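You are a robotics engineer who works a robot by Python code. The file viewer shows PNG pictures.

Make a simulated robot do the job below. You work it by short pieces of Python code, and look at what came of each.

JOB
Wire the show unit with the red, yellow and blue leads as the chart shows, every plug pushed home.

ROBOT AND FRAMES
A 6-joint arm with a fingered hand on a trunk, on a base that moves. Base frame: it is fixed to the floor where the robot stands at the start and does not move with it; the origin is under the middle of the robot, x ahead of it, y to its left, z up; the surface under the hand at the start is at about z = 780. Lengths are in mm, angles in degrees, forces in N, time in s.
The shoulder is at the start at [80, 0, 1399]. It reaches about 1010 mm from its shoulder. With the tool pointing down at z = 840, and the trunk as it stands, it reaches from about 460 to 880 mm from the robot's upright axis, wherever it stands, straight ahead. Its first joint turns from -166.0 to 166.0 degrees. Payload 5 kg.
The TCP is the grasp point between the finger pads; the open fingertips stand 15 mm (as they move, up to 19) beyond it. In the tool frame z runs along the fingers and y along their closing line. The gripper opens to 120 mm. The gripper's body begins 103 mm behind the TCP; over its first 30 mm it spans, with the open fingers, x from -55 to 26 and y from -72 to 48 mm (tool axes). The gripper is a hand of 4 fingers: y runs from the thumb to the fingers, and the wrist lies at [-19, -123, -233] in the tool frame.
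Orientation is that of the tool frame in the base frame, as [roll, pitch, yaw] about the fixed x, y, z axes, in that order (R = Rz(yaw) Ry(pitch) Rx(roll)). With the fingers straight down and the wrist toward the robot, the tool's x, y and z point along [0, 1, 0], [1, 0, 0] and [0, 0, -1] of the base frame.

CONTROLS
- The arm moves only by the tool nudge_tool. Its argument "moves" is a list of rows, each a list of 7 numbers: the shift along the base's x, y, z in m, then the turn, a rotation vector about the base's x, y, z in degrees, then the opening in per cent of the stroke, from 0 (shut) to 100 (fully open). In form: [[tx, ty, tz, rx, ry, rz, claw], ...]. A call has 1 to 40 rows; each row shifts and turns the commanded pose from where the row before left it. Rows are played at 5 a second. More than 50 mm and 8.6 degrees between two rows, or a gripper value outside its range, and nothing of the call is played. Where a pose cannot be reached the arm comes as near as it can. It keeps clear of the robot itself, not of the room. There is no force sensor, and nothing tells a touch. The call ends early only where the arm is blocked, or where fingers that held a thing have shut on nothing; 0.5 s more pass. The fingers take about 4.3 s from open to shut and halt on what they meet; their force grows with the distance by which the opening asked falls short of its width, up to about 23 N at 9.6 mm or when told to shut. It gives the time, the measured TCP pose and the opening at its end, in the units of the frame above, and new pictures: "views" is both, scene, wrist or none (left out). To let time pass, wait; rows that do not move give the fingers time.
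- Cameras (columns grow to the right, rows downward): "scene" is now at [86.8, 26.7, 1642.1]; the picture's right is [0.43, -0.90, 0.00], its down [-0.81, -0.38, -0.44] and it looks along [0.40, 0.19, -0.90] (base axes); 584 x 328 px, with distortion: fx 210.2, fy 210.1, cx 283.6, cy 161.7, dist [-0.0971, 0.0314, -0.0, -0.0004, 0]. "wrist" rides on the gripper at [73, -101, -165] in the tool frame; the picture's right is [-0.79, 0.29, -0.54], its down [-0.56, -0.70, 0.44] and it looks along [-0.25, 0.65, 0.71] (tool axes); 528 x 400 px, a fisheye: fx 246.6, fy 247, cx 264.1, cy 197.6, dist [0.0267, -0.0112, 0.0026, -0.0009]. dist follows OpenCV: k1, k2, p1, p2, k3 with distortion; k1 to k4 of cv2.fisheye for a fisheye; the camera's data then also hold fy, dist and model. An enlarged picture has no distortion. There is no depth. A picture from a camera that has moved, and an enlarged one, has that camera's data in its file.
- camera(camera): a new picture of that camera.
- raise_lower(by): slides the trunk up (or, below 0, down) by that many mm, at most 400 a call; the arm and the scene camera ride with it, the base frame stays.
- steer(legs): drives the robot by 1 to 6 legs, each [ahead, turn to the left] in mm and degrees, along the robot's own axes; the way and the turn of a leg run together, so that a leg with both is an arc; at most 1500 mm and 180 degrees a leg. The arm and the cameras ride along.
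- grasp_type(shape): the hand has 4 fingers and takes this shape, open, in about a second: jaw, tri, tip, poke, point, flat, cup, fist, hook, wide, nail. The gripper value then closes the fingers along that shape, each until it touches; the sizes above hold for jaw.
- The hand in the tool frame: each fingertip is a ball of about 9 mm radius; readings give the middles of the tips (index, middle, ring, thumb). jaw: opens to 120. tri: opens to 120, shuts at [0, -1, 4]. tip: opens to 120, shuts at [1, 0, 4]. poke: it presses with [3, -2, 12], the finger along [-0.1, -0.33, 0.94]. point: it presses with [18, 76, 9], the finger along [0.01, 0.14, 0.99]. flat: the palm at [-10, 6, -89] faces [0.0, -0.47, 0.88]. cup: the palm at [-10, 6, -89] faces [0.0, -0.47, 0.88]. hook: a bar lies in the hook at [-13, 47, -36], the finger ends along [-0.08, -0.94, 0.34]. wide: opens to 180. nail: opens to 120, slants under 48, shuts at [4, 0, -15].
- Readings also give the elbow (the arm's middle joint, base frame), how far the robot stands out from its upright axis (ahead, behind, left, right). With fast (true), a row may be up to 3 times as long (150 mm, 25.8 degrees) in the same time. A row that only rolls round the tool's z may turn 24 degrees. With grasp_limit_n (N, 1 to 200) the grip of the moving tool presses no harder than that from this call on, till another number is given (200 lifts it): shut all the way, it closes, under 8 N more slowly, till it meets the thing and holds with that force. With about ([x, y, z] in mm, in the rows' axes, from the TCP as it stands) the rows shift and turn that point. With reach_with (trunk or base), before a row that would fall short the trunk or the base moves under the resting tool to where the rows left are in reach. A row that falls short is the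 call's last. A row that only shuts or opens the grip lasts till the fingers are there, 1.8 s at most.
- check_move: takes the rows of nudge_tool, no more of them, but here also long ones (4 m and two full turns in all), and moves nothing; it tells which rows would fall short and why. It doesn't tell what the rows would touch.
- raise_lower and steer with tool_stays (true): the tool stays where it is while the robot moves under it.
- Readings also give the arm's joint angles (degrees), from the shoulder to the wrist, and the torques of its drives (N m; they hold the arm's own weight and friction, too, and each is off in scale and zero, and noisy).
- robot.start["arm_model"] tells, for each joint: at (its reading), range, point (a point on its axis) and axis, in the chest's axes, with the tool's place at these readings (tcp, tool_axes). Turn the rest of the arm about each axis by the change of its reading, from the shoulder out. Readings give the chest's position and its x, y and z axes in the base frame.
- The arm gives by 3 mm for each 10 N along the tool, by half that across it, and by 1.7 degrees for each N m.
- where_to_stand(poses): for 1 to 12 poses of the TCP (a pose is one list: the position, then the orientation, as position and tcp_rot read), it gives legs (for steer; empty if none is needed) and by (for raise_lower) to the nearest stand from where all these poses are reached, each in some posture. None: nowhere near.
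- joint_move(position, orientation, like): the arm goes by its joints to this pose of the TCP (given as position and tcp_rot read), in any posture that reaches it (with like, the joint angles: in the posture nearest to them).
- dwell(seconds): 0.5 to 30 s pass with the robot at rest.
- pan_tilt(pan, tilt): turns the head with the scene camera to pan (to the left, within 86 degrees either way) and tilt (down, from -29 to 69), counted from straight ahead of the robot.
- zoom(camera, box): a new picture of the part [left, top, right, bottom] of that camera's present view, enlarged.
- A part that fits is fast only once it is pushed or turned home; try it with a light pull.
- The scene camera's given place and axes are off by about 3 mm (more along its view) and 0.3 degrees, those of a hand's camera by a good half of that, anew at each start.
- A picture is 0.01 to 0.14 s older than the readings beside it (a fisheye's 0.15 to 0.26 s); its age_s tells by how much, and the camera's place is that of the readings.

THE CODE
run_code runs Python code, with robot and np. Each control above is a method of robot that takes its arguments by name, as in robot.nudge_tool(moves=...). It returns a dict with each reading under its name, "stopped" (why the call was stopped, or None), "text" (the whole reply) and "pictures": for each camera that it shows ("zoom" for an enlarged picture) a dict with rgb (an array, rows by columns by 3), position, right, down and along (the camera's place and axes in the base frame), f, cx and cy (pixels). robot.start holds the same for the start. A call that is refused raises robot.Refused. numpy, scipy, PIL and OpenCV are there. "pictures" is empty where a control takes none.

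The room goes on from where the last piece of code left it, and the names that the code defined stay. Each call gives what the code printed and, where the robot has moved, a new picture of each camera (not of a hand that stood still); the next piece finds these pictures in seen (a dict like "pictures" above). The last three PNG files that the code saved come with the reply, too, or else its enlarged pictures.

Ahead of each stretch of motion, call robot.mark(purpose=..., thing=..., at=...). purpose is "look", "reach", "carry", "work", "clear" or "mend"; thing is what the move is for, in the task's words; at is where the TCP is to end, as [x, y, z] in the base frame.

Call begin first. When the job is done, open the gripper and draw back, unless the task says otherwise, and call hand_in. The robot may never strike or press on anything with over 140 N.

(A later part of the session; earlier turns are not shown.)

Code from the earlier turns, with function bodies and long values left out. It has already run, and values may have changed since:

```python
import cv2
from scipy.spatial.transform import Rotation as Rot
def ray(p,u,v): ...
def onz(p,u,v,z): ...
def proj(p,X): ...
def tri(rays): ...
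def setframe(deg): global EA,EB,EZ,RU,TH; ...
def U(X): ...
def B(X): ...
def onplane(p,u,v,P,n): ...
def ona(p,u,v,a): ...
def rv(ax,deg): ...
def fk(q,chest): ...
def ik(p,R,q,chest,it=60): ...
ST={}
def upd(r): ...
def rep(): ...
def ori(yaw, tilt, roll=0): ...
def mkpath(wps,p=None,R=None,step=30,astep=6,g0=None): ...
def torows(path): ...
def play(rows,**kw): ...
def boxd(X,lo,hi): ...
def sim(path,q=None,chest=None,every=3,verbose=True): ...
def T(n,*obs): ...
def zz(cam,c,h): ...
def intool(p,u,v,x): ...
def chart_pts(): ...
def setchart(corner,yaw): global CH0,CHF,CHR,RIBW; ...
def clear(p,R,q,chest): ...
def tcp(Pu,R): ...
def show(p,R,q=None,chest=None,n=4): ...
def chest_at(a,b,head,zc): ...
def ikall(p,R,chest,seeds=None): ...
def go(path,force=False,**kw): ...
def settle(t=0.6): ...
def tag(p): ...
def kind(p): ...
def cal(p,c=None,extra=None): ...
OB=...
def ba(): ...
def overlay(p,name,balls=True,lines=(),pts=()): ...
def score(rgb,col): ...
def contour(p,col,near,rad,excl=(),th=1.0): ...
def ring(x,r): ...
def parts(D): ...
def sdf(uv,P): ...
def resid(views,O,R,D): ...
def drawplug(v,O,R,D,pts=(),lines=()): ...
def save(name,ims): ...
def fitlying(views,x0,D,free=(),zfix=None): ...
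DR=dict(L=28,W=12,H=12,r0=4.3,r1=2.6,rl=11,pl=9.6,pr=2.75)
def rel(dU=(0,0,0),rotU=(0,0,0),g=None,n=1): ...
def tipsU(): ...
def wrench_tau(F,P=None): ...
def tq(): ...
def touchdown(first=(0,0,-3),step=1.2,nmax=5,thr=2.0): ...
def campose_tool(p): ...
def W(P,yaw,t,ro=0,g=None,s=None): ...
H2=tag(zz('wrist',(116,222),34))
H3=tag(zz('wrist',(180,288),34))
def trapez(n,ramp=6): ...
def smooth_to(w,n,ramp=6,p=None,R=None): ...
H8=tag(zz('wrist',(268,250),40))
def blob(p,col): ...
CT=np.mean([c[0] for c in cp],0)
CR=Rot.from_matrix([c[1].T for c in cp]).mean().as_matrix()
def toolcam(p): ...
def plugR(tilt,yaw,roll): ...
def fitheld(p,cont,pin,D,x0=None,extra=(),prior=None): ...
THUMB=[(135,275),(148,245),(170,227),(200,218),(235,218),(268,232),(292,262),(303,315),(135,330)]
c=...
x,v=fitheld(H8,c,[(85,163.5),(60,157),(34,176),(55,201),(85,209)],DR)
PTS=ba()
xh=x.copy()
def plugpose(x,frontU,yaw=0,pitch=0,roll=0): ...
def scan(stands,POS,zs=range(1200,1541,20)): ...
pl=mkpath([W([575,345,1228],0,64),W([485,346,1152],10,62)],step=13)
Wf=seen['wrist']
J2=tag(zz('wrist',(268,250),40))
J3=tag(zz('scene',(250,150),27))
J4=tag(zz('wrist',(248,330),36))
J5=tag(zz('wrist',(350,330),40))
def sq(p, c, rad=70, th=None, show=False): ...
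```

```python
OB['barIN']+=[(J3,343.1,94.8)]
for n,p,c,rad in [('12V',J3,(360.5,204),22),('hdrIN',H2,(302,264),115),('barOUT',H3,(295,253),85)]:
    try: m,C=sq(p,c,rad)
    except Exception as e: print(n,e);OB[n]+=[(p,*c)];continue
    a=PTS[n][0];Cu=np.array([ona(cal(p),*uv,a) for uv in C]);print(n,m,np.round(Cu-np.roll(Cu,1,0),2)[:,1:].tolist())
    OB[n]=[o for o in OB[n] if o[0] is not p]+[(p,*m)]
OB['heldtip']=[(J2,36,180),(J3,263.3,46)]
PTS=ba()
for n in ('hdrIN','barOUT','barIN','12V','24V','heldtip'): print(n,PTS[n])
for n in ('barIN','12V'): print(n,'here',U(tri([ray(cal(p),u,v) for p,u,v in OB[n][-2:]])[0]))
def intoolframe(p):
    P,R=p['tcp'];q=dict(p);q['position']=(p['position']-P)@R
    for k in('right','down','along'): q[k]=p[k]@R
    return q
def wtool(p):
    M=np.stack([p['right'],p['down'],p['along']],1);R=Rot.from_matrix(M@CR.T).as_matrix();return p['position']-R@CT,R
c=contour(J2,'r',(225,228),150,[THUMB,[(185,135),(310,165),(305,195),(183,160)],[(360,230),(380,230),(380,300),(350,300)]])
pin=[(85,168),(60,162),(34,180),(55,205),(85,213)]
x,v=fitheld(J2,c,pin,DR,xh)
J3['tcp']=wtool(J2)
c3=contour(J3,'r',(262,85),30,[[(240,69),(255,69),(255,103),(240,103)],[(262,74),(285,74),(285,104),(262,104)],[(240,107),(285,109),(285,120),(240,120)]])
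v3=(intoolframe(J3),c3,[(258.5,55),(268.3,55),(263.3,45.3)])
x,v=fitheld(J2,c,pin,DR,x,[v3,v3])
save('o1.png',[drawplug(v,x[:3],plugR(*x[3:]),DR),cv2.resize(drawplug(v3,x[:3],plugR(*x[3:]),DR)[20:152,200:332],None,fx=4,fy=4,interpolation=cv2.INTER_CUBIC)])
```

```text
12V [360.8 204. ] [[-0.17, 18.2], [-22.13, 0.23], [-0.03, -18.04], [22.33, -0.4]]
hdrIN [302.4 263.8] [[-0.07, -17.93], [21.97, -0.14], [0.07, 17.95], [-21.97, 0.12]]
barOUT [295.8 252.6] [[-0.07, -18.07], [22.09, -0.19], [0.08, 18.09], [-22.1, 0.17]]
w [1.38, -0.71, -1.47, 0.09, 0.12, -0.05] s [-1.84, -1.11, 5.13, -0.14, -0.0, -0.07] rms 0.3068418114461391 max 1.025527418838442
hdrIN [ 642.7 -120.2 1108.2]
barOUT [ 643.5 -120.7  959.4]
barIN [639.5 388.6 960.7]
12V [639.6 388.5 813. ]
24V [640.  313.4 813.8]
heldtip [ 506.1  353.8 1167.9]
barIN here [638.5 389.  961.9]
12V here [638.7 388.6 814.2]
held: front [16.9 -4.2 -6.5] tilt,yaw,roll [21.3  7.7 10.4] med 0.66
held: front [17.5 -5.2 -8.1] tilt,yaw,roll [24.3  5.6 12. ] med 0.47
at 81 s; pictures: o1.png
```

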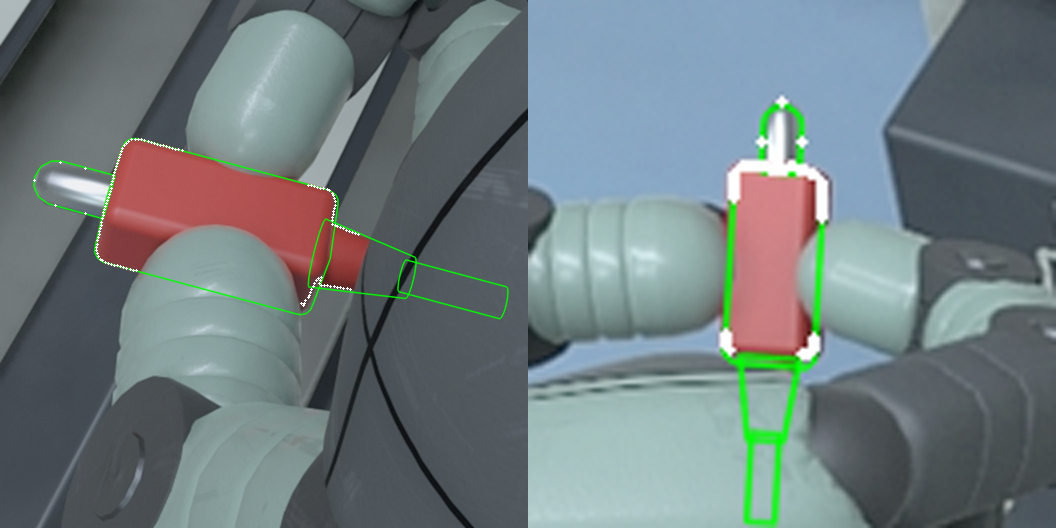

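```python
xh=np.array([17.3,-4.9,-7.6,23.3,6.2,11])
SK={'barIN':np.array([639.2,388.8,961.0])}
pre=plugpose(xh,SK['barIN']-[32,0,0],yaw=0.4)
pl=mkpath([W([458,372,1115],14,58),W([470,412,1075],14,50),W([530,418,1018],4,36),(*pre,None)],step=14)
q=sim(pl,every=3)
for zc in (1440,1450,1460,1466):
  for ro in (0,6):
    for d in (32,0,-4):
        print(zc,ro,d,end=' ');show(*plugpose(xh,SK['barIN']-[d,0,0],yaw=0.4,roll=ro),q=q,chest=(np.r_[ST['chest'][0][:2],zc],ST['chest'][1]),n=2)
```

```text
0 [ 490.4  354.5 1133.4] [ -30.4   12.9  109.9  -72.3 -105.2  131.9] err 0.0 dq 1 [('chart', (90, 'h22')), ('hdr', (150, 'h20'))]
3 [ 469.   374.7 1103.8] [ -33.4   11.7  108.1  -69.8 -105.8  133.4] err 0.0 dq 1 [('chart', (94, 'h22')), ('hdr', (169, 'h20'))]
6 [ 475.2  398.5 1078.9] [ -32.9   15.3  101.7  -66.1 -107.1  133.9] err 0.0 dq 2 [('chart', (96, 'h21')), ('hdr', (162, 'h20'))]
9 [ 488.8  415.  1052.5] [ -31.    19.5   94.   -61.7 -108.6  134.9] err 0.0 dq 3 [('chart', (95, 'h18')), ('hdr', (148, 'h20'))]
12 [ 517.3  417.1 1023.1] [ -26.8   25.5   83.2  -56.  -110.6  136.9] err 0.0 dq 4 [('chart', (88, 'h18')), ('hdr', (126, 'h20'))]
15 [544.5 413.7 995.4] [ -22.7   31.3   71.7  -50.3 -111.2  139.6] err 0.0 dq 3 [('chart', (88, 'h18')), ('bar', (95, 'h20'))]
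18 [569.2 399.5 971.3] [ -18.4   35.7   62.2  -45.1 -110.4  141.7] err 0.0 dq 4 [('bar', (68, 'h16')), ('chart', (79, 'h11'))]
21 [593.9 385.2 947.2] [ -14.3   41.8   48.8  -39.9 -107.8  144.8] err 0.0 dq 5 [('bar', (40, 'h16')), ('hdr', (42, 'h0'))]
1440 0 32 [ -14.3   41.5   53.7  -41.  -111.3  141.6] err 0.0 [('bar', (40, 'h16')), ('hdr', (42, 'h0'))]
1440 0 0 [ -12.3   46.6   44.   -40.4 -106.4  143.2] err 0.0 [('bar', (8, 'h16')), ('hdr', (28, 'h0'))]
1440 0 -4 [ -12.    47.3   42.6  -40.3 -105.7  143.5] err 0.0 [('bar', (4, 'h16')), ('hdr', (28, 'h0'))]
1440 6 32 [ -13.    38.5   61.3  -37.  -111.   140.9] err 0.0 [('hdr', (29, 'h0')), ('bar', (40, 'h16'))]
1440 6 0 [ -11.    43.    53.   -36.5 -106.7  141.6] err 0.0 [('bar', (8, 'h16')), ('hdr', (10, 'h0'))]
1440 6 -4 [ -10.7   43.6   51.9  -36.5 -106.1  141.7] err 0.0 [('bar', (4, 'h16')), ('hdr', (9, 'h0'))]
1450 0 32 [ -14.3   41.6   51.9  -40.6 -110.   142.9] err 0.0 [('bar', (40, 'h16')), ('hdr', (42, 'h0'))]
1450 0 0 [ -12.3   46.9   41.7  -40.  -104.9  144.5] err 0.0 [('bar', (8, 'h16')), ('hdr', (28, 'h0'))]
1450 0 -4 [ -12.    47.7   40.1  -40.  -104.2  144.8] err 0.0 [('bar', (4, 'h16')), ('hdr', (28, 'h0'))]
1450 6 32 [ -13.    38.5   59.8  -36.7 -109.7  141.9] err 0.0 [('hdr', (29, 'h0')), ('bar', (40, 'h16'))]
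1450 6 0 [ -11.    43.    51.3  -36.2 -105.4  142.6] err 0.0 [('bar', (8, 'h16')), ('hdr', (10, 'h0'))]
1450 6 -4 [ -10.7   43.7   50.1  -36.2 -104.7  142.8] err 0.0 [('bar', (4, 'h16')), ('hdr', (9, 'h0'))]
1460 0 32 [ -14.3   41.7   50.   -40.2 -108.6  144.1] err 0.0 [('bar', (40, 'h16')), ('hdr', (42, 'h0'))]
1460 0 0 [ -12.3   47.4   39.1  -39.7 -103.3  145.9] err 0.0 [('bar', (8, 'h16')), ('hdr', (28, 'h0'))]
1460 0 -4 [ -12.    48.2   37.4  -39.6 -102.5  146.3] err 0.0 [('bar', (4, 'h16')), ('hdr', (28, 'h0'))]
1460 6 32 [ -13.    38.4   58.2  -36.3 -108.4  142.9] err 0.0 [('hdr', (29, 'h0')), ('bar', (40, 'h16'))]
1460 6 0 [ -11.    43.1   49.4  -36.  -103.9  143.7] err 0.0 [('bar', (8, 'h16')), ('hdr', (10, 'h0'))]
1460 6 -4 [ -10.7   43.8   48.1  -35.9 -103.3  143.9] err 0.0 [('bar', (4, 'h16')), ('hdr', (9, 'h0'))]
1466 0 32 [ -14.3   41.8   48.7  -39.9 -107.7  144.9] err 0.0 [('bar', (40, 'h16')), ('hdr', (42, 'h0'))]
1466 0 0 [ -12.3   47.7   37.4  -39.5 -102.2  146.8] err 0.0 [('bar', (8, 'h16')), ('hdr', (28, 'h0'))]
1466 0 -4 [ -12.    48.6   35.5  -39.4 -101.4  147.2] err 0.0 [('bar', (4, 'h16')), ('hdr', (28, 'h0'))]
1466 6 32 [ -13.    38.4   57.1  -36.1 -107.6  143.6] err 0.0 [('hdr', (29, 'h0')), ('bar', (40, 'h16'))]
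1466 6 0 [ -11.    43.2   48.2  -35.8 -103.   144.4] err 0.0 [('bar', (8, 'h16')), ('hdr', (10, 'h0'))]
1466 6 -4 [ -10.7   43.9   46.9  -35.8 -102.4  144.5] err 0.0 [('bar', (4, 'h16')), ('hdr', (9, 'h0'))]
at 81 s; pictures: none, as the robot has not moved
```

```python
pre=plugpose(xh,SK['barIN']-[40,0,0],yaw=0.4);pre2=plugpose(xh,SK['barIN']-[20,0,0],yaw=0.4)
pl=mkpath([W([458,372,1115],14,58),W([470,412,1075],14,50),W([530,418,1018],4,36),(*pre,None),(*pre2,None,6)],step=14)
go(pl);settle()
K1=tag(zz('wrist',(250,245),45));K2=tag(zz('scene',(255,160),27))
save('o1.png',[K1['rgb'],K2['rgb']])
```

```text
t 86.1 stop None | U [604.2 384.4 946.9] open 6.3 q [ -13.5   43.6    0.    45.6  -39.9 -106.1  145. ] 
 tips [[5.1, 10.9, -14.4], [-10.4, -3.6, -67.9], [-32.7, -5.8, -75.9], [4.0, -17.0, -16.3]] 
 torq [-0.57, 25.98, 0.02, 9.35, -1.5, -0.39, 0.11] chest [   0.5    0.1 1465.6] [2.1, -2.3, 58.5]
t 86.7 stop None | U [604.4 384.7 946.7] open 6.3 q [ -13.5   43.6    0.    45.6  -39.9 -106.1  145. ] 
 tips [[5.1, 10.9, -14.4], [-10.4, -3.6, -67.9], [-32.7, -5.8, -75.9], [3.3, -17.7, -15.6]] 
 torq [-0.47, 26.1, 0.14, 9.12, -1.48, -0.51, 0.07] chest [   0.5    0.1 1465.7] [2.1, -2.3, 58.5]
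at 87 s; pictures: scene, wrist, o1.png
```

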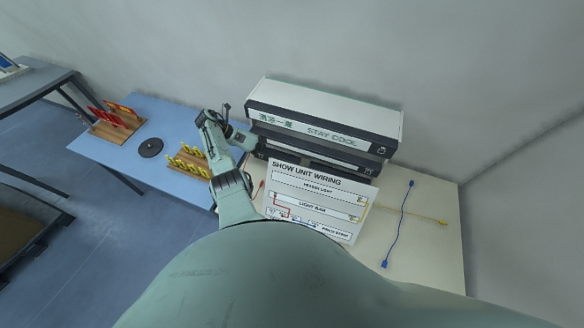

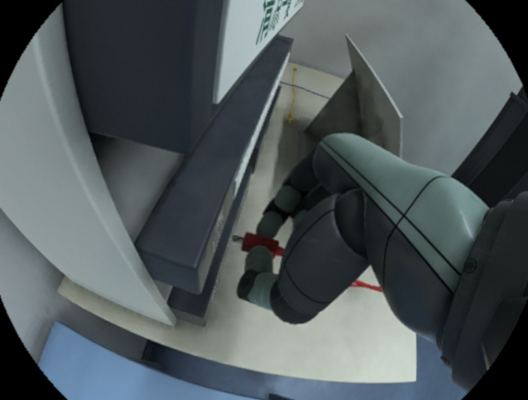

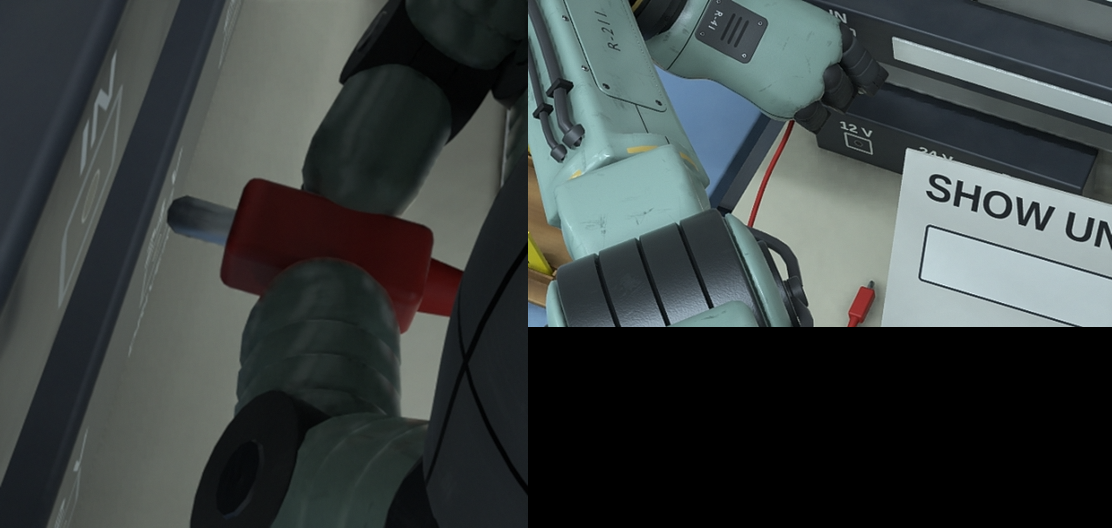

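```python
def remap_poly(poly,pfrom,pto):
    a,b=toolcam(pfrom),toolcam(pto)
    return [tuple(proj(b,CT+200*ray(a,u,v)[1])[0]) for u,v in poly]
EXC=[THUMB,[(185,135),(310,165),(305,195),(183,160)],[(360,230),(380,230),(380,300),(350,300)]]
def crop(p,c,h,K=5,gam=0.7,stretch=True):
    x0,y0=int(c[0]-h),int(c[1]-h);a=np.pad(p['rgb'],((100,100),(100,100),(0,0)),mode='edge')[y0+100:y0+100+2*h,x0+100:x0+100+2*h].astype(np.float32)
    if stretch: lo,hi=np.percentile(a,[1,99.8]);a=np.clip((a-lo)/(hi-lo),0,1)
    else: a=a/255
    a=cv2.resize((255*a**gam).astype(np.uint8),None,fx=K,fy=K,interpolation=cv2.INTER_CUBIC)
    for t in range(-(-x0//20)*20,x0+2*h,20): cv2.putText(a,str(t),(int((t-x0+.5)*K),22),0,.4,(255,255,0));cv2.line(a,(int((t-x0+.5)*K),0),(int((t-x0+.5)*K),10),(255,255,0))
    for t in range(-(-y0//20)*20,y0+2*h,20): cv2.putText(a,str(t),(12,int((t-y0+.5)*K)+4),0,.4,(255,255,0));cv2.line(a,(0,int((t-y0+.5)*K)),(10,int((t-y0+.5)*K)),(255,255,0))
    return a,(x0,y0,K)
def poly_on(cr,uv,col=(0,255,0),closed=True):
    a,(x0,y0,K)=cr;cv2.polylines(a,[np.round(((np.array(uv)-[x0,y0]+.5)*K-.5)*16).astype(np.int32)],closed,col,1,cv2.LINE_AA,4)
UY=0.4
def sockpts(S,w=11,h=9): return [B(S+rv([0,0,1],UY)@[0,y,zq]) for y,zq in[(-w,-h),(w,-h),(w,h),(-w,h)]]
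def sockring(S,r=3.5): return [B(S+rv([0,0,1],UY)@x) for x in ring(0,r)]
c=contour(K1,'r',(330,255),135,[remap_poly(e,H8,K1) for e in EXC])
dist0=np.linalg.norm(xh[:3]-14*plugR(*xh[3:])[:,0]-CT)
pri=lambda x:np.array([(np.linalg.norm(x[:3]-14*plugR(*x[3:])[:,0]-CT)-dist0)*1.0]*30+[(x[4]-6.2)*0.3]*10)
x,v=fitheld(K1,c,[(210,203),(188,196),(166,213),(185,235),(210,242)],DR,xh,prior=pri)
P,R=wtool(K1);Rp=R@plugR(*x[3:])
print('front',U(P+R@x[:3]),'tip',U(P+R@x[:3]+9.6*Rp[:,0]),'axis deg',np.degrees(U(Rp[:,0]))[1:],' by tcp',U(ST['p']+ST['R']@(x[:3]+9.6*plugR(*x[3:])[:,0])))
print('socket by ray at z',U(onz(cal(K1),92,205,961)))
cr=crop(K1,(110,195),115,4);poly_on(cr,proj(cal(K1),sockpts(SK['barIN'])));poly_on(cr,proj(cal(K1),sockring(SK['barIN'])))
save('o1.png',[drawplug(v,x[:3],plugR(*x[3:]),DR),cr[0]])
```

```text
held: front [17.5 -4.9 -7.9] tilt,yaw,roll [21.1  6.5 -4. ] med 0.45
front [620.7 386.9 960.8] tip [630.3 387.1 961.2] axis deg [1.  2.2]  by tcp [627.3 388.5 961.3]
socket by ray at z [640.4 389.4 961. ]
at 87 s; pictures: o1.png
```

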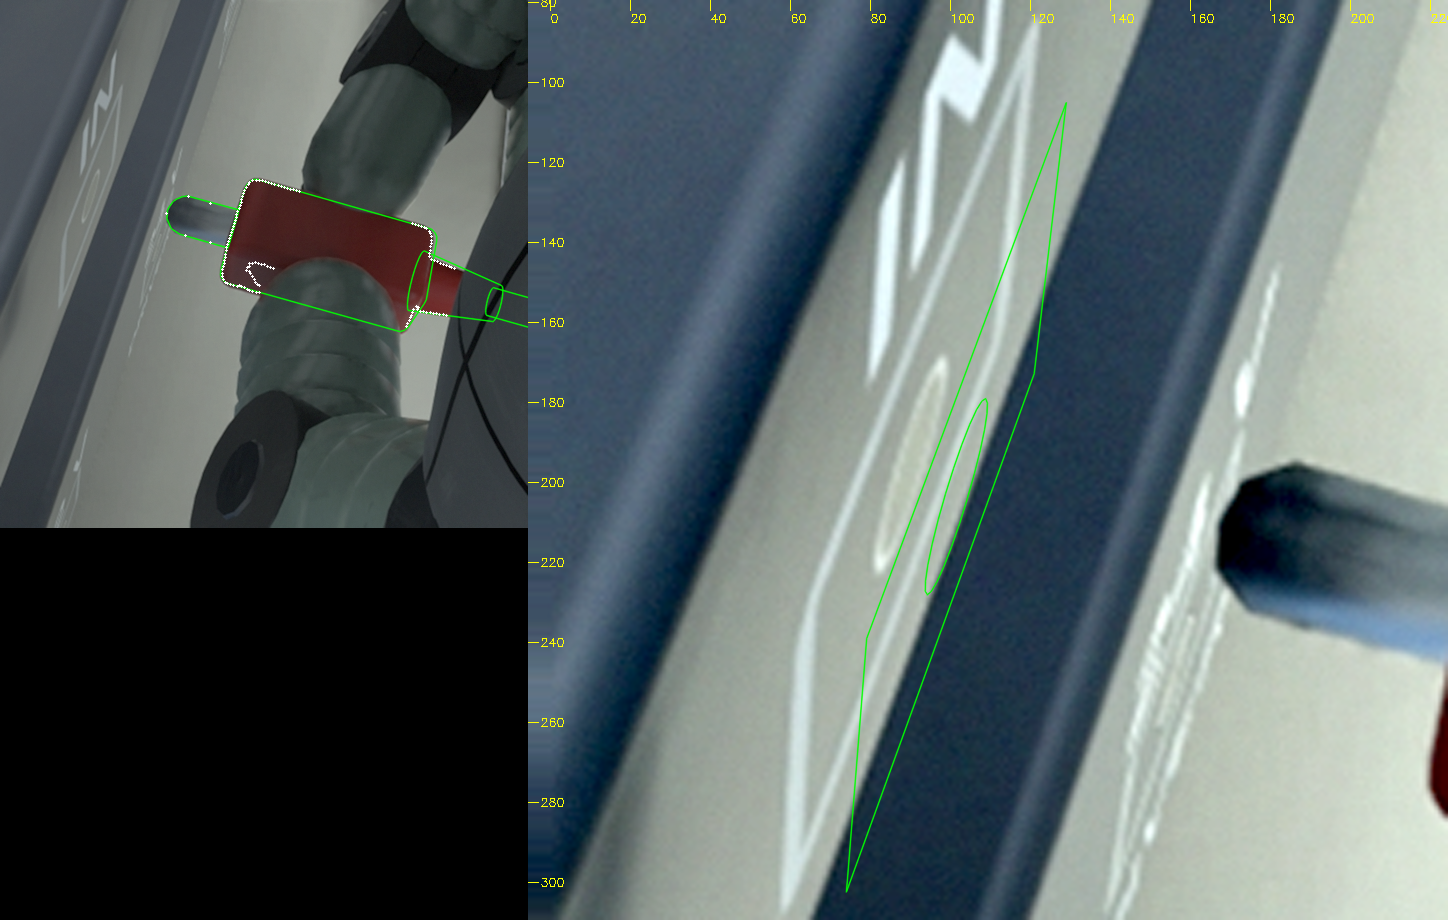

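```python
SIG=np.array([.3,1.5,.5,.1,.12,.06])
def force(t0):
    J=np.stack([-wrench_tau(B(e)) for e in np.eye(3)],1)
    A=np.r_[J/SIG[:,None],np.eye(3)/15];return np.linalg.lstsq(A,np.r_[(tq()-t0)/SIG,0,0,0],rcond=None)[0]
def quiet(rows,**kw):
    r=upd(robot.nudge_tool(moves=rows,**kw));ST['g']=rows[-1][6]
    if r['stopped']: print('STOP',r['stopped'])
    print('t',r['clock'],'U',U(ST['p']),'open',r['opening'],'F on hand',force(ST['t0']),'tips',np.array(r['fingertips'])[[0,3]].tolist())
    return r
print(U(onz(cal(K1),90.4,195.6,960.6)))
robot.mark(purpose='work',thing='red lead',at=list(plugpose(xh,SK['barIN'],yaw=.4)[0]))
ST['t0']=tq()
quiet(rel((8.5,0.9,-0.6),n=3))
K3=tag(zz('wrist',(250,245),44))
save('o1.png',[crop(K3,(170,215),115,4,stretch=False)[0]])
```

```text
[641.1 387.9 960.6]
t 87.7 U [613.4 386.7 945.7] open 6.3 F on hand [-0.5 -0.2  0.5] tips [[5.1, 10.9, -14.4], [3.3, -17.7, -15.6]]
at 88 s; pictures: scene, wrist, o1.png
```

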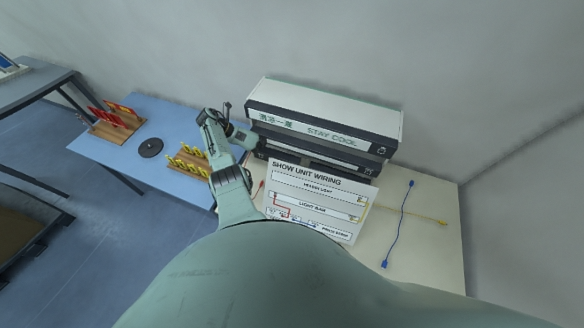

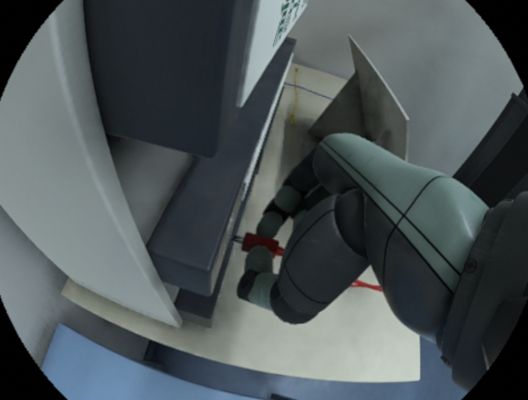

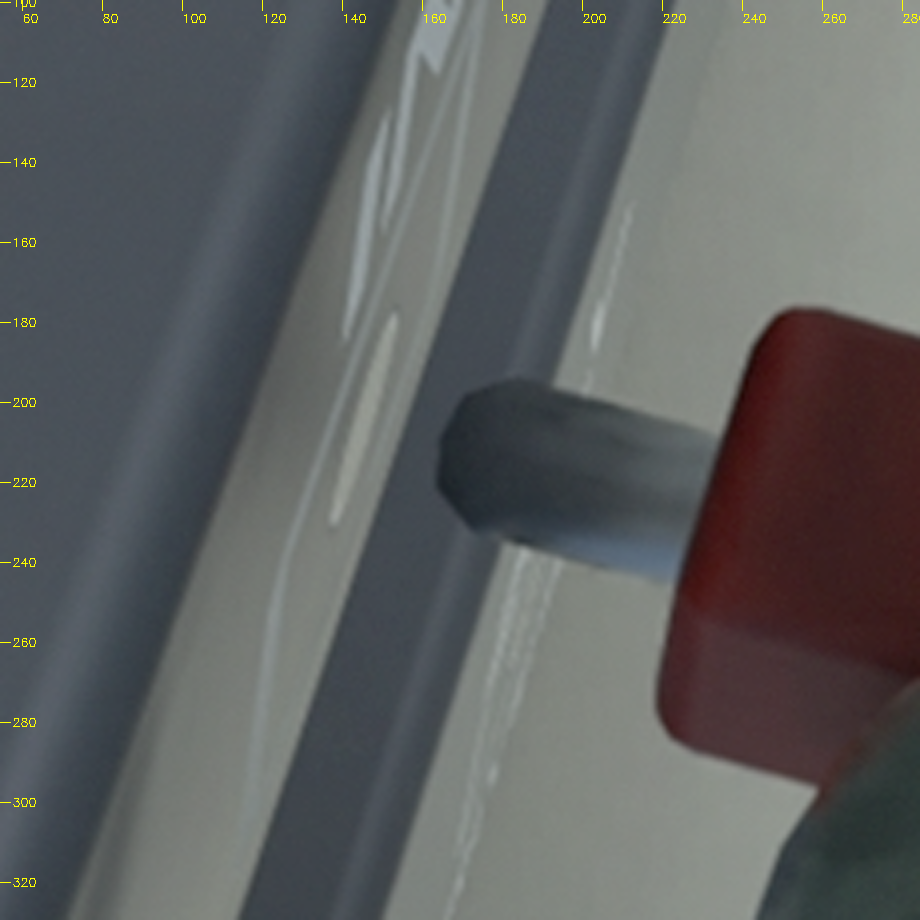

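```python
quiet(rel((4.5,-0.4,0),n=3)+rel())
K4=tag(zz('wrist',(250,245),44))
save('o1.png',[crop(K4,(230,225),150,3,stretch=False)[0]])
```

```text
t 88.6 U [616.7 386.  947.1] open 6.3 F on hand [-0.2  0.1 -0.3] tips [[5.1, 10.9, -14.4], [3.3, -17.7, -15.6]]
at 89 s; pictures: scene, wrist, o1.png
```

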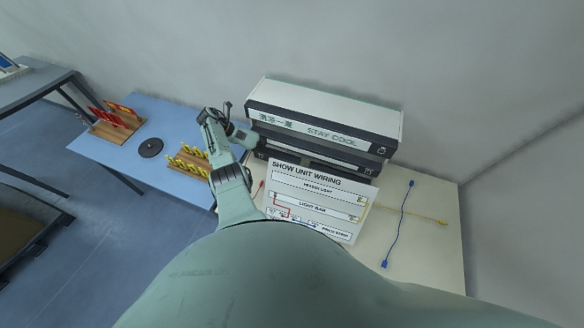

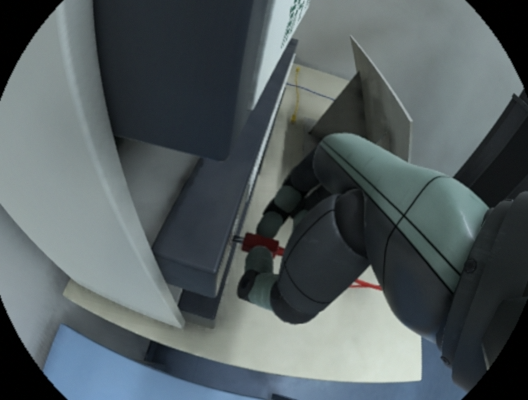

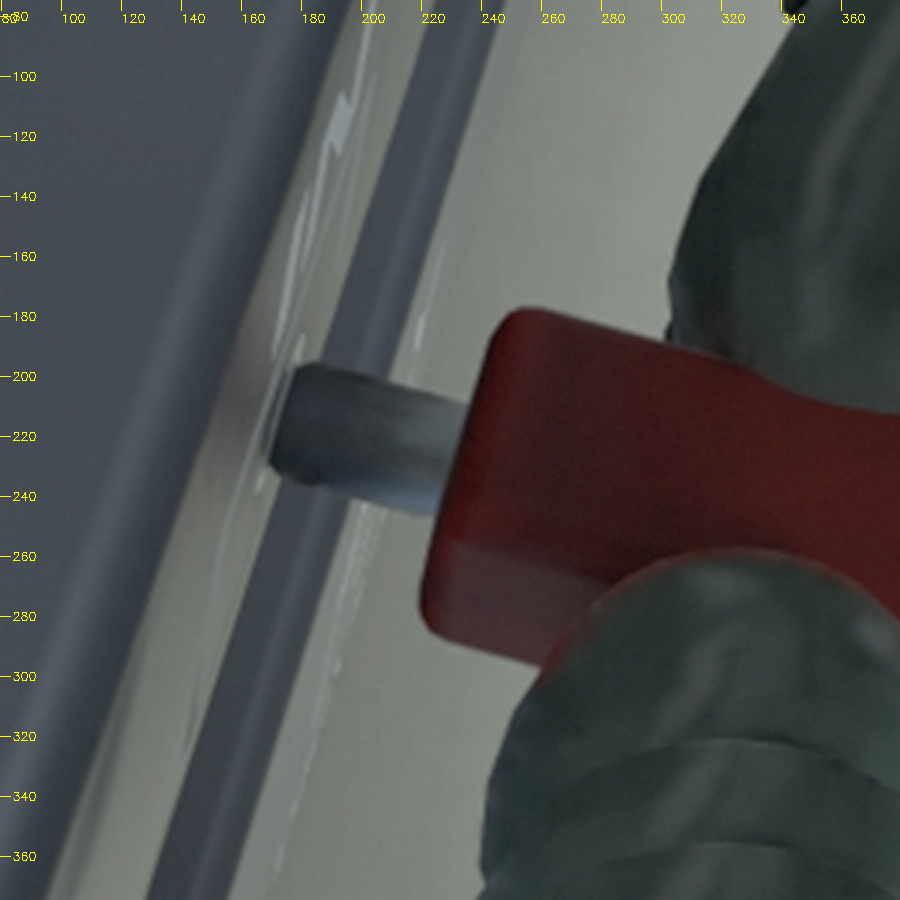

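```python
def look(name='o1.png',c=(250,240),h=150):
    p=tag(zz('wrist',(250,245),44));save(name,[crop(p,c,h,2,stretch=False)[0]]);return p
quiet(rel((4.5,0,-0.3),n=3)+rel())
K5=look()
```

```text
t 89.6 U [620.9 386.  946.5] open 7.0 F on hand [-4.6  0.1  0.3] tips [[5.1, 10.9, -14.4], [3.0, -16.3, -17.0]]
at 90 s; pictures: scene, wrist, o1.png
```

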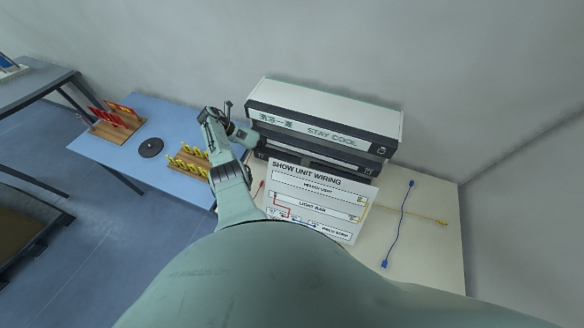

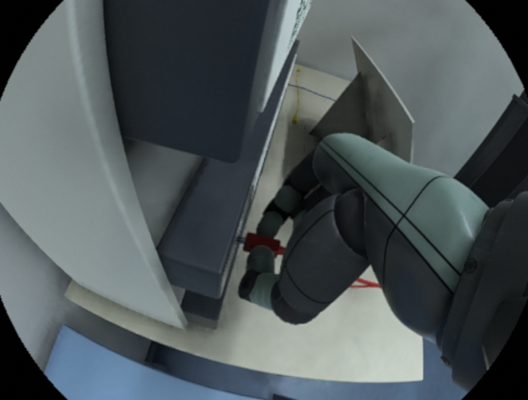

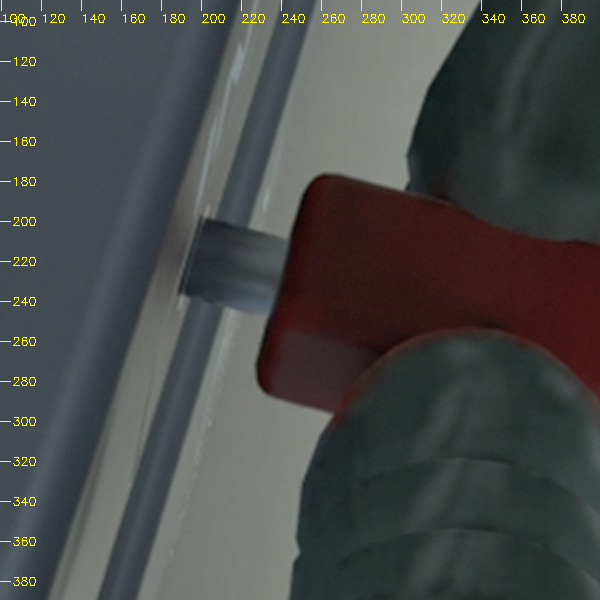

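```python
quiet(rel(n=2)+rel((4,0,0),n=3)+rel(),grasp_limit_n=18)
K6=look()
```

```text
t 90.9 U [622.7 385.9 943.8] open 6.3 F on hand [-9.9 -1.2  1.5] tips [[8.6, 10.9, -13.7], [3.1, -15.1, -17.1]]
at 91 s; pictures: scene, wrist, o1.png
```

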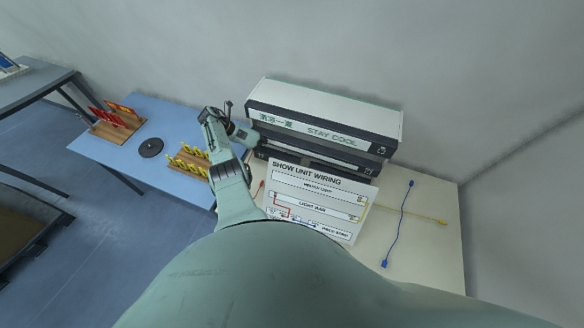

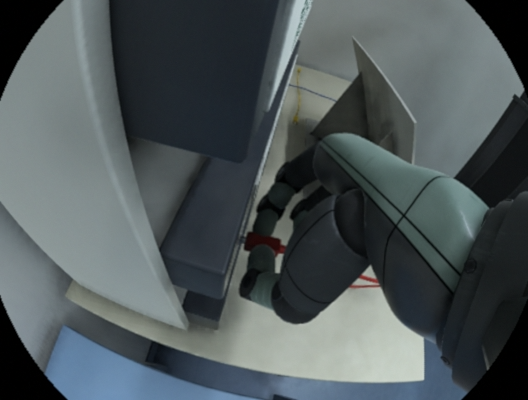

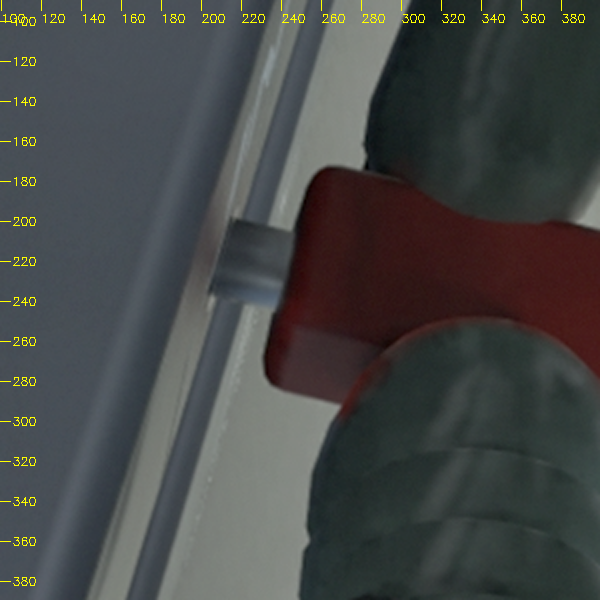

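```python
def contour_free(p,col,near,rad,th=1.0):
    # outline points of the plug that do not border on a finger
    P=contour(p,col,near,rad,th=th);keep=np.ones(len(P),bool);q=cal(toolcam(p))
    for i,r_ in((0,10.5),(3,12)):
        t=p['tips'][i];sg=1 if i==0 else -1
        for s in (0,6,12):
            X=t+np.array([0,sg*s,-0.4*s]);keep&=np.linalg.norm(P-proj(q,X)[0],axis=1)>(r_+s*0.15)*p['f']/np.linalg.norm(X-CT)
    return P[keep]
def axisdeg(p,x):
    P,R=wtool(p);R2=p['tcp'][1];a=U((R+R2)/2@plugR(*x[3:])[:,0]);return np.degrees(a[1:])
ims=[]
for p,pin in[(K4,[(205,200.5),(200,241)]),(K5,[(220,203),(212,242)]),(K6,[(230,202),(222,241)])]:
    c=contour_free(p,'r',(335,255),125,0.8)
    x,v=fitheld(p,c,pin,DR,xh);print(axisdeg(p,x));ims.append(drawplug(v,x[:3],plugR(*x[3:]),DR))
save('o1.png',ims)
```

```text
held: front [14.9  0.4 -2.2] tilt,yaw,roll [ 29.4  -1.4 -25.7] med 2.63
[-6.9 -6. ]
held: front [15.  -2.3 -4.6] tilt,yaw,roll [23.   6.5  8.6] med 0.41
[0.9 0.3]
held: front [14.6 -1.4 -4.3] tilt,yaw,roll [23.8  7.5  6.5] med 0.45
[ 1.9 -0.3]
at 91 s; pictures: o1.png
```

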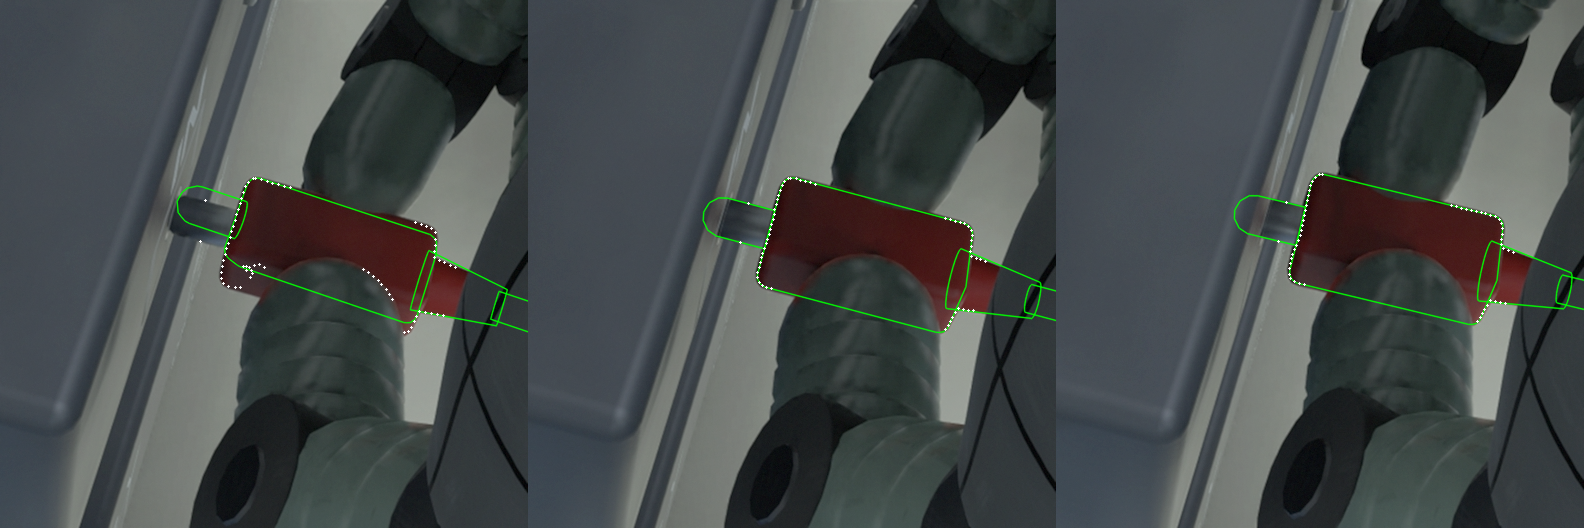

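```python
quiet(rel((4.5,0.5,0.7),n=3)+rel())
K7=look()
```

```text
t 92.1 U [627.7 387.3 946.6] open 5.2 F on hand [-9.  -0.6  1.5] tips [[5.9, 10.4, -13.9], [1.4, -15.0, -16.6]]
at 92 s; pictures: scene, wrist, o1.png
```

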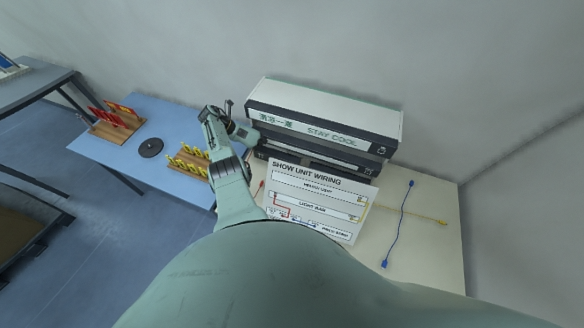

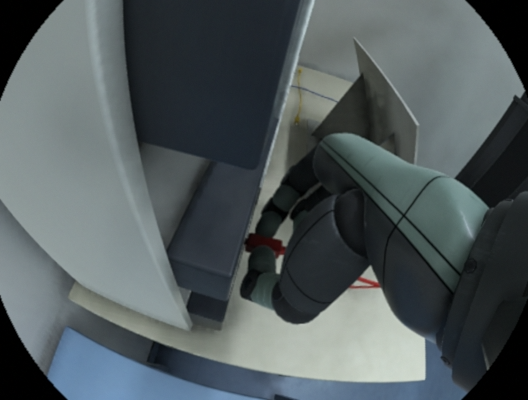

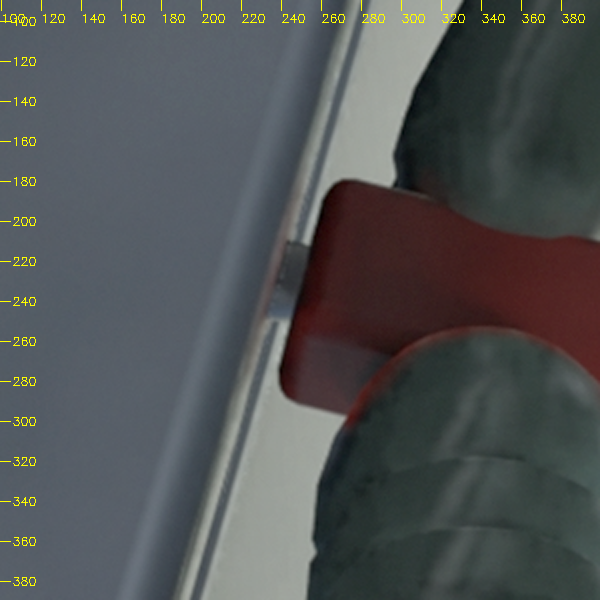

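```python
quiet(rel((4,0,0),n=3)+rel())
K8=look()
```

```text
t 93.1 U [631.3 385.9 947.6] open 6.2 F on hand [-11.2  -0.7   1.4] tips [[5.0, 10.7, -13.8], [3.7, -15.6, -16.1]]
at 93 s; pictures: scene, wrist, o1.png
```

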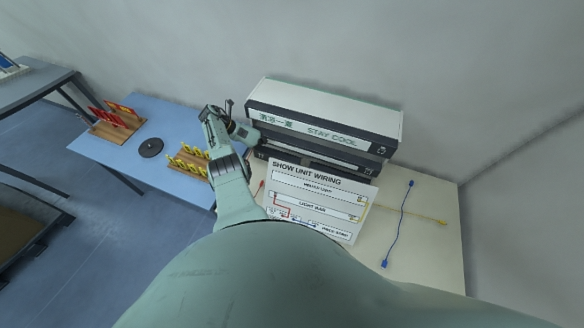

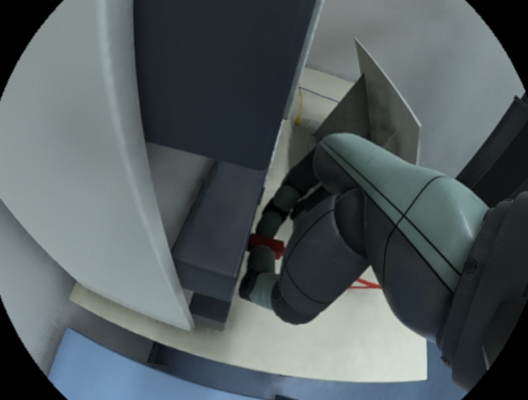

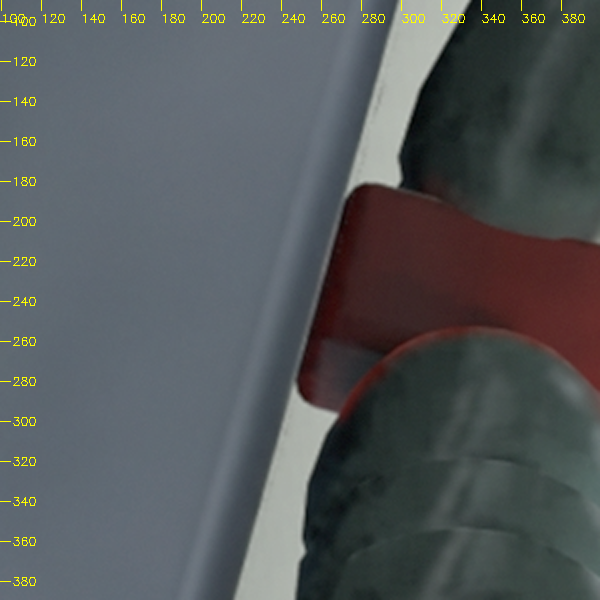

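```python
quiet(rel((1.5,0,0))+rel())
K9=look('o1.png')
quiet(rel((-4.5,0,0),n=3)+rel())
K10=look('o2.png')
```

```text
t 93.6 U [631.5 386.  947.5] open 5.9 F on hand [-14.9  -2.    1.8] tips [[5.0, 10.7, -13.8], [3.7, -15.6, -16.1]]
t 94.5 U [631.2 386.  947.4] open 6.0 F on hand [-5.6  0.   1.7] tips [[5.0, 10.7, -13.8], [3.6, -15.9, -17.2]]
at 95 s; pictures: scene, wrist, o1.png, o2.png
```

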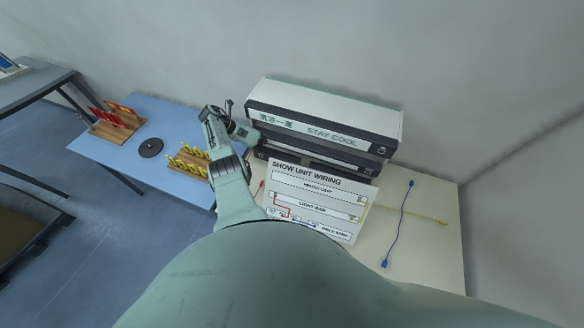

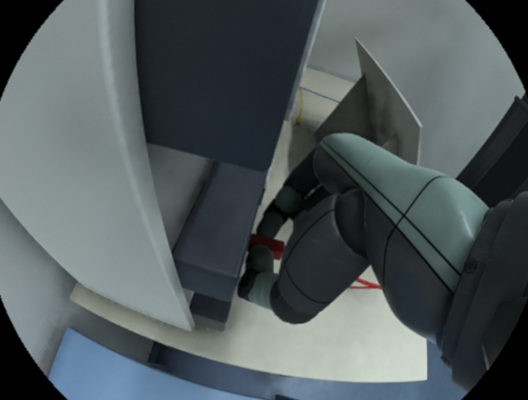

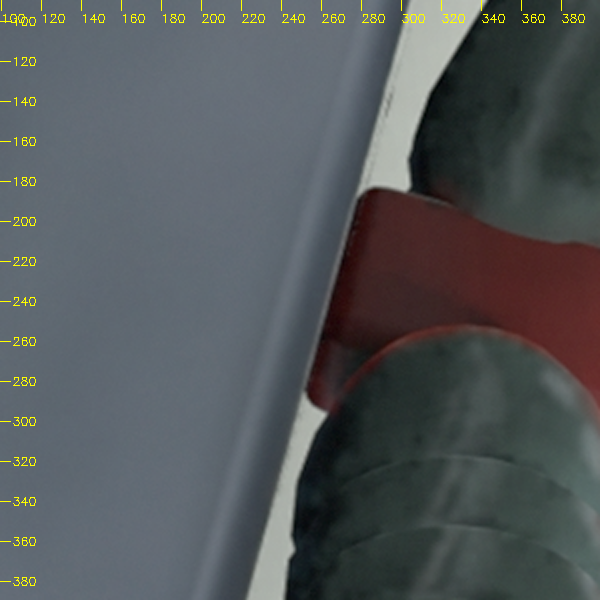

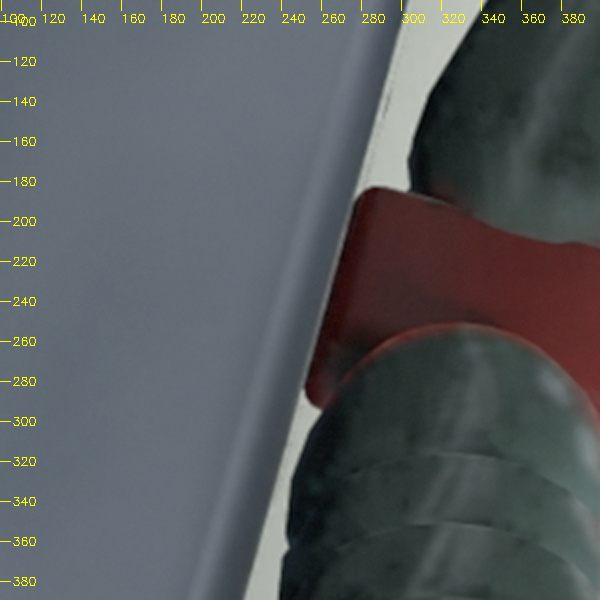

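```python
quiet(rel((-4.2,0,0),n=2)+rel())
K11=look('o1.png')
```

```text
t 95.2 U [629.8 386.6 945.8] open 5.9 F on hand [0.3 0.7 2.1] tips [[5.0, 10.7, -13.8], [5.1, -16.2, -17.1]]
at 95 s; pictures: scene, wrist, o1.png
```

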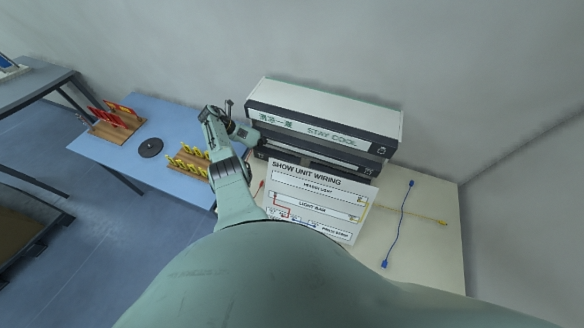

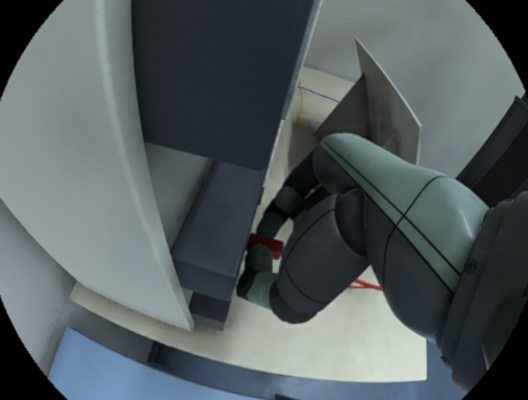

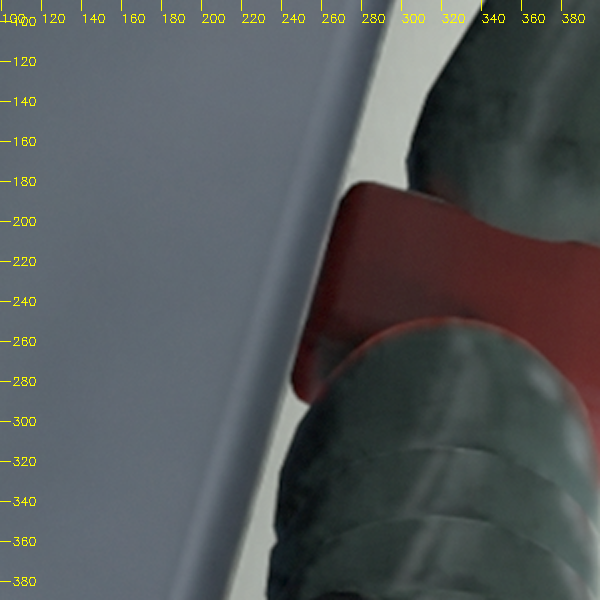

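```python
quiet(rel((-2,0,0)))
K12=look('o1.png')
robot.mark(purpose='clear',thing='red lead',at=list(B([570,392,985])))
quiet(rel(g=22))
quiet(rel((-10,0,8),g=22)+rel((-30,3,30),n=2,g=22))
K13=tag(zz('wrist',(225,280),50));K14=zz('scene',(258,175),30)
save('o2.png',[K13['rgb'],K14['rgb']])
```

```text
t 95.9 U [628.  387.4 946.5] open 5.6 F on hand [3.6 2.4 1.4] tips [[4.8, 9.4, -14.1], [5.5, -16.7, -16.0]]
t 97.5 U [626.  387.1 945.7] open 27.2 F on hand [-0.1  0.2  0.3] tips [[4.0, 23.1, -15.2], [2.9, -23.3, -15.9]]
t 98.6 U [585.9 390.1 982.6] open 26.9 F on hand [-1.2 -0.   0.8] tips [[4.0, 23.1, -15.2], [2.9, -23.3, -15.9]]
at 99 s; pictures: scene, wrist, o1.png, o2.png
```

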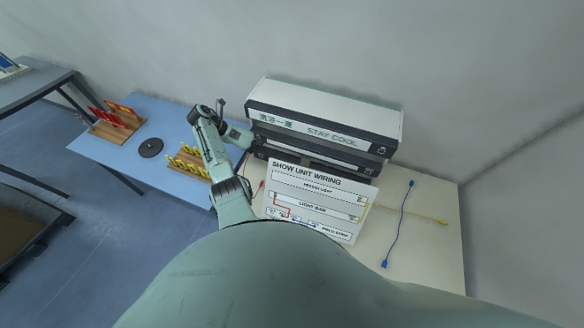

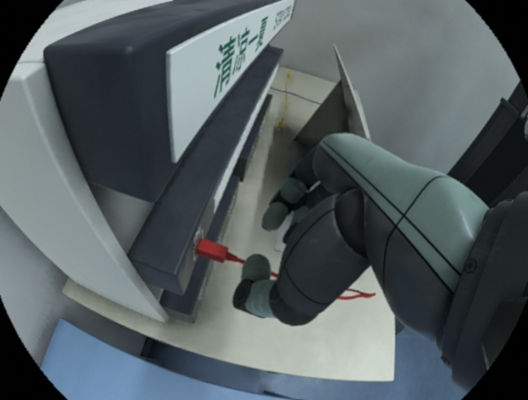

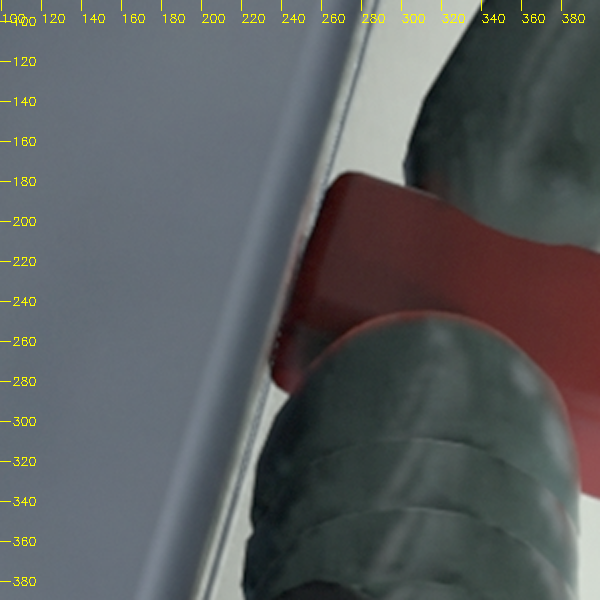

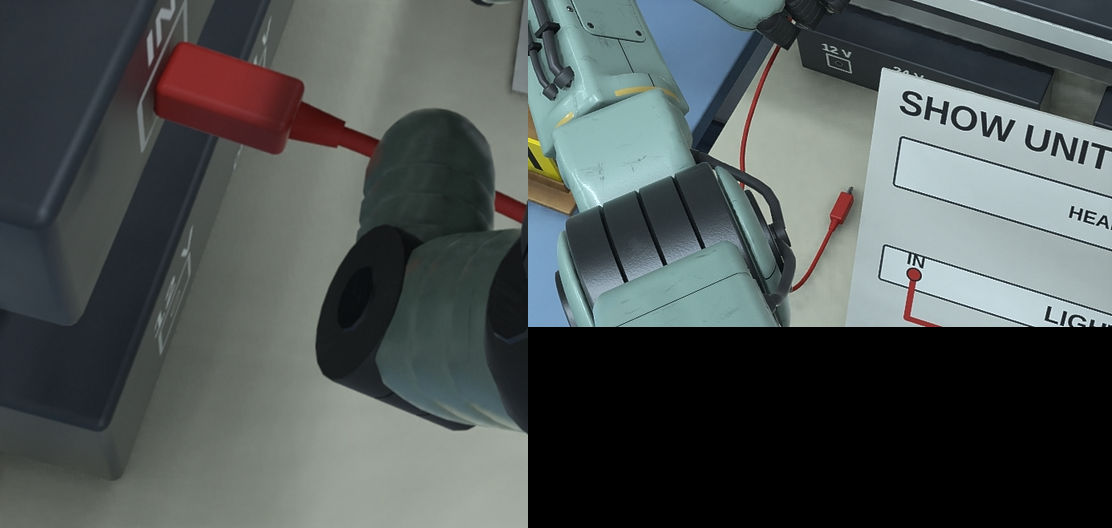

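```python
Wg=seen['wrist']
vk=(K14,contour(K14,'r',(311,212),27),[(324,186)])
O,R,d=fitlying([vk],[520,322,783,-8],DR,zfix=783)
for uv in [(290,255),(280,275),(265,290)]: print(U(onz(cal(K14),*uv,780)))
for uv in [(252,47),(230,90),(218,130),(214,160),(215,188)]: print(U(onplane(cal(K14),*uv,EB*388,EB)))
for b in (350,370,390): print(b,U(onplane(cal(Wg),374,295,EB*b,EB)))
K15=zz('wrist',(350,290),45)
save('o1.png',[drawplug(vk,O,R,DR),K15['rgb']])
```

```text
front [524.9 329.2 783. ] yaw 2.1 {} med res 0.57
[460.2 328.8 780. ]
[439.1 328.6 780. ]
[421.1 334.7 780. ]
[552.3 388.  952.8]
[510.5 388.  946.4]
[482.7 388.  926.2]
[467.3 388.  901.9]
[458.1 388.  869.5]
350 [397.  350.  862.3]
370 [425.5 370.  905.8]
390 [454.1 390.  949.4]
at 99 s; pictures: o1.png
```

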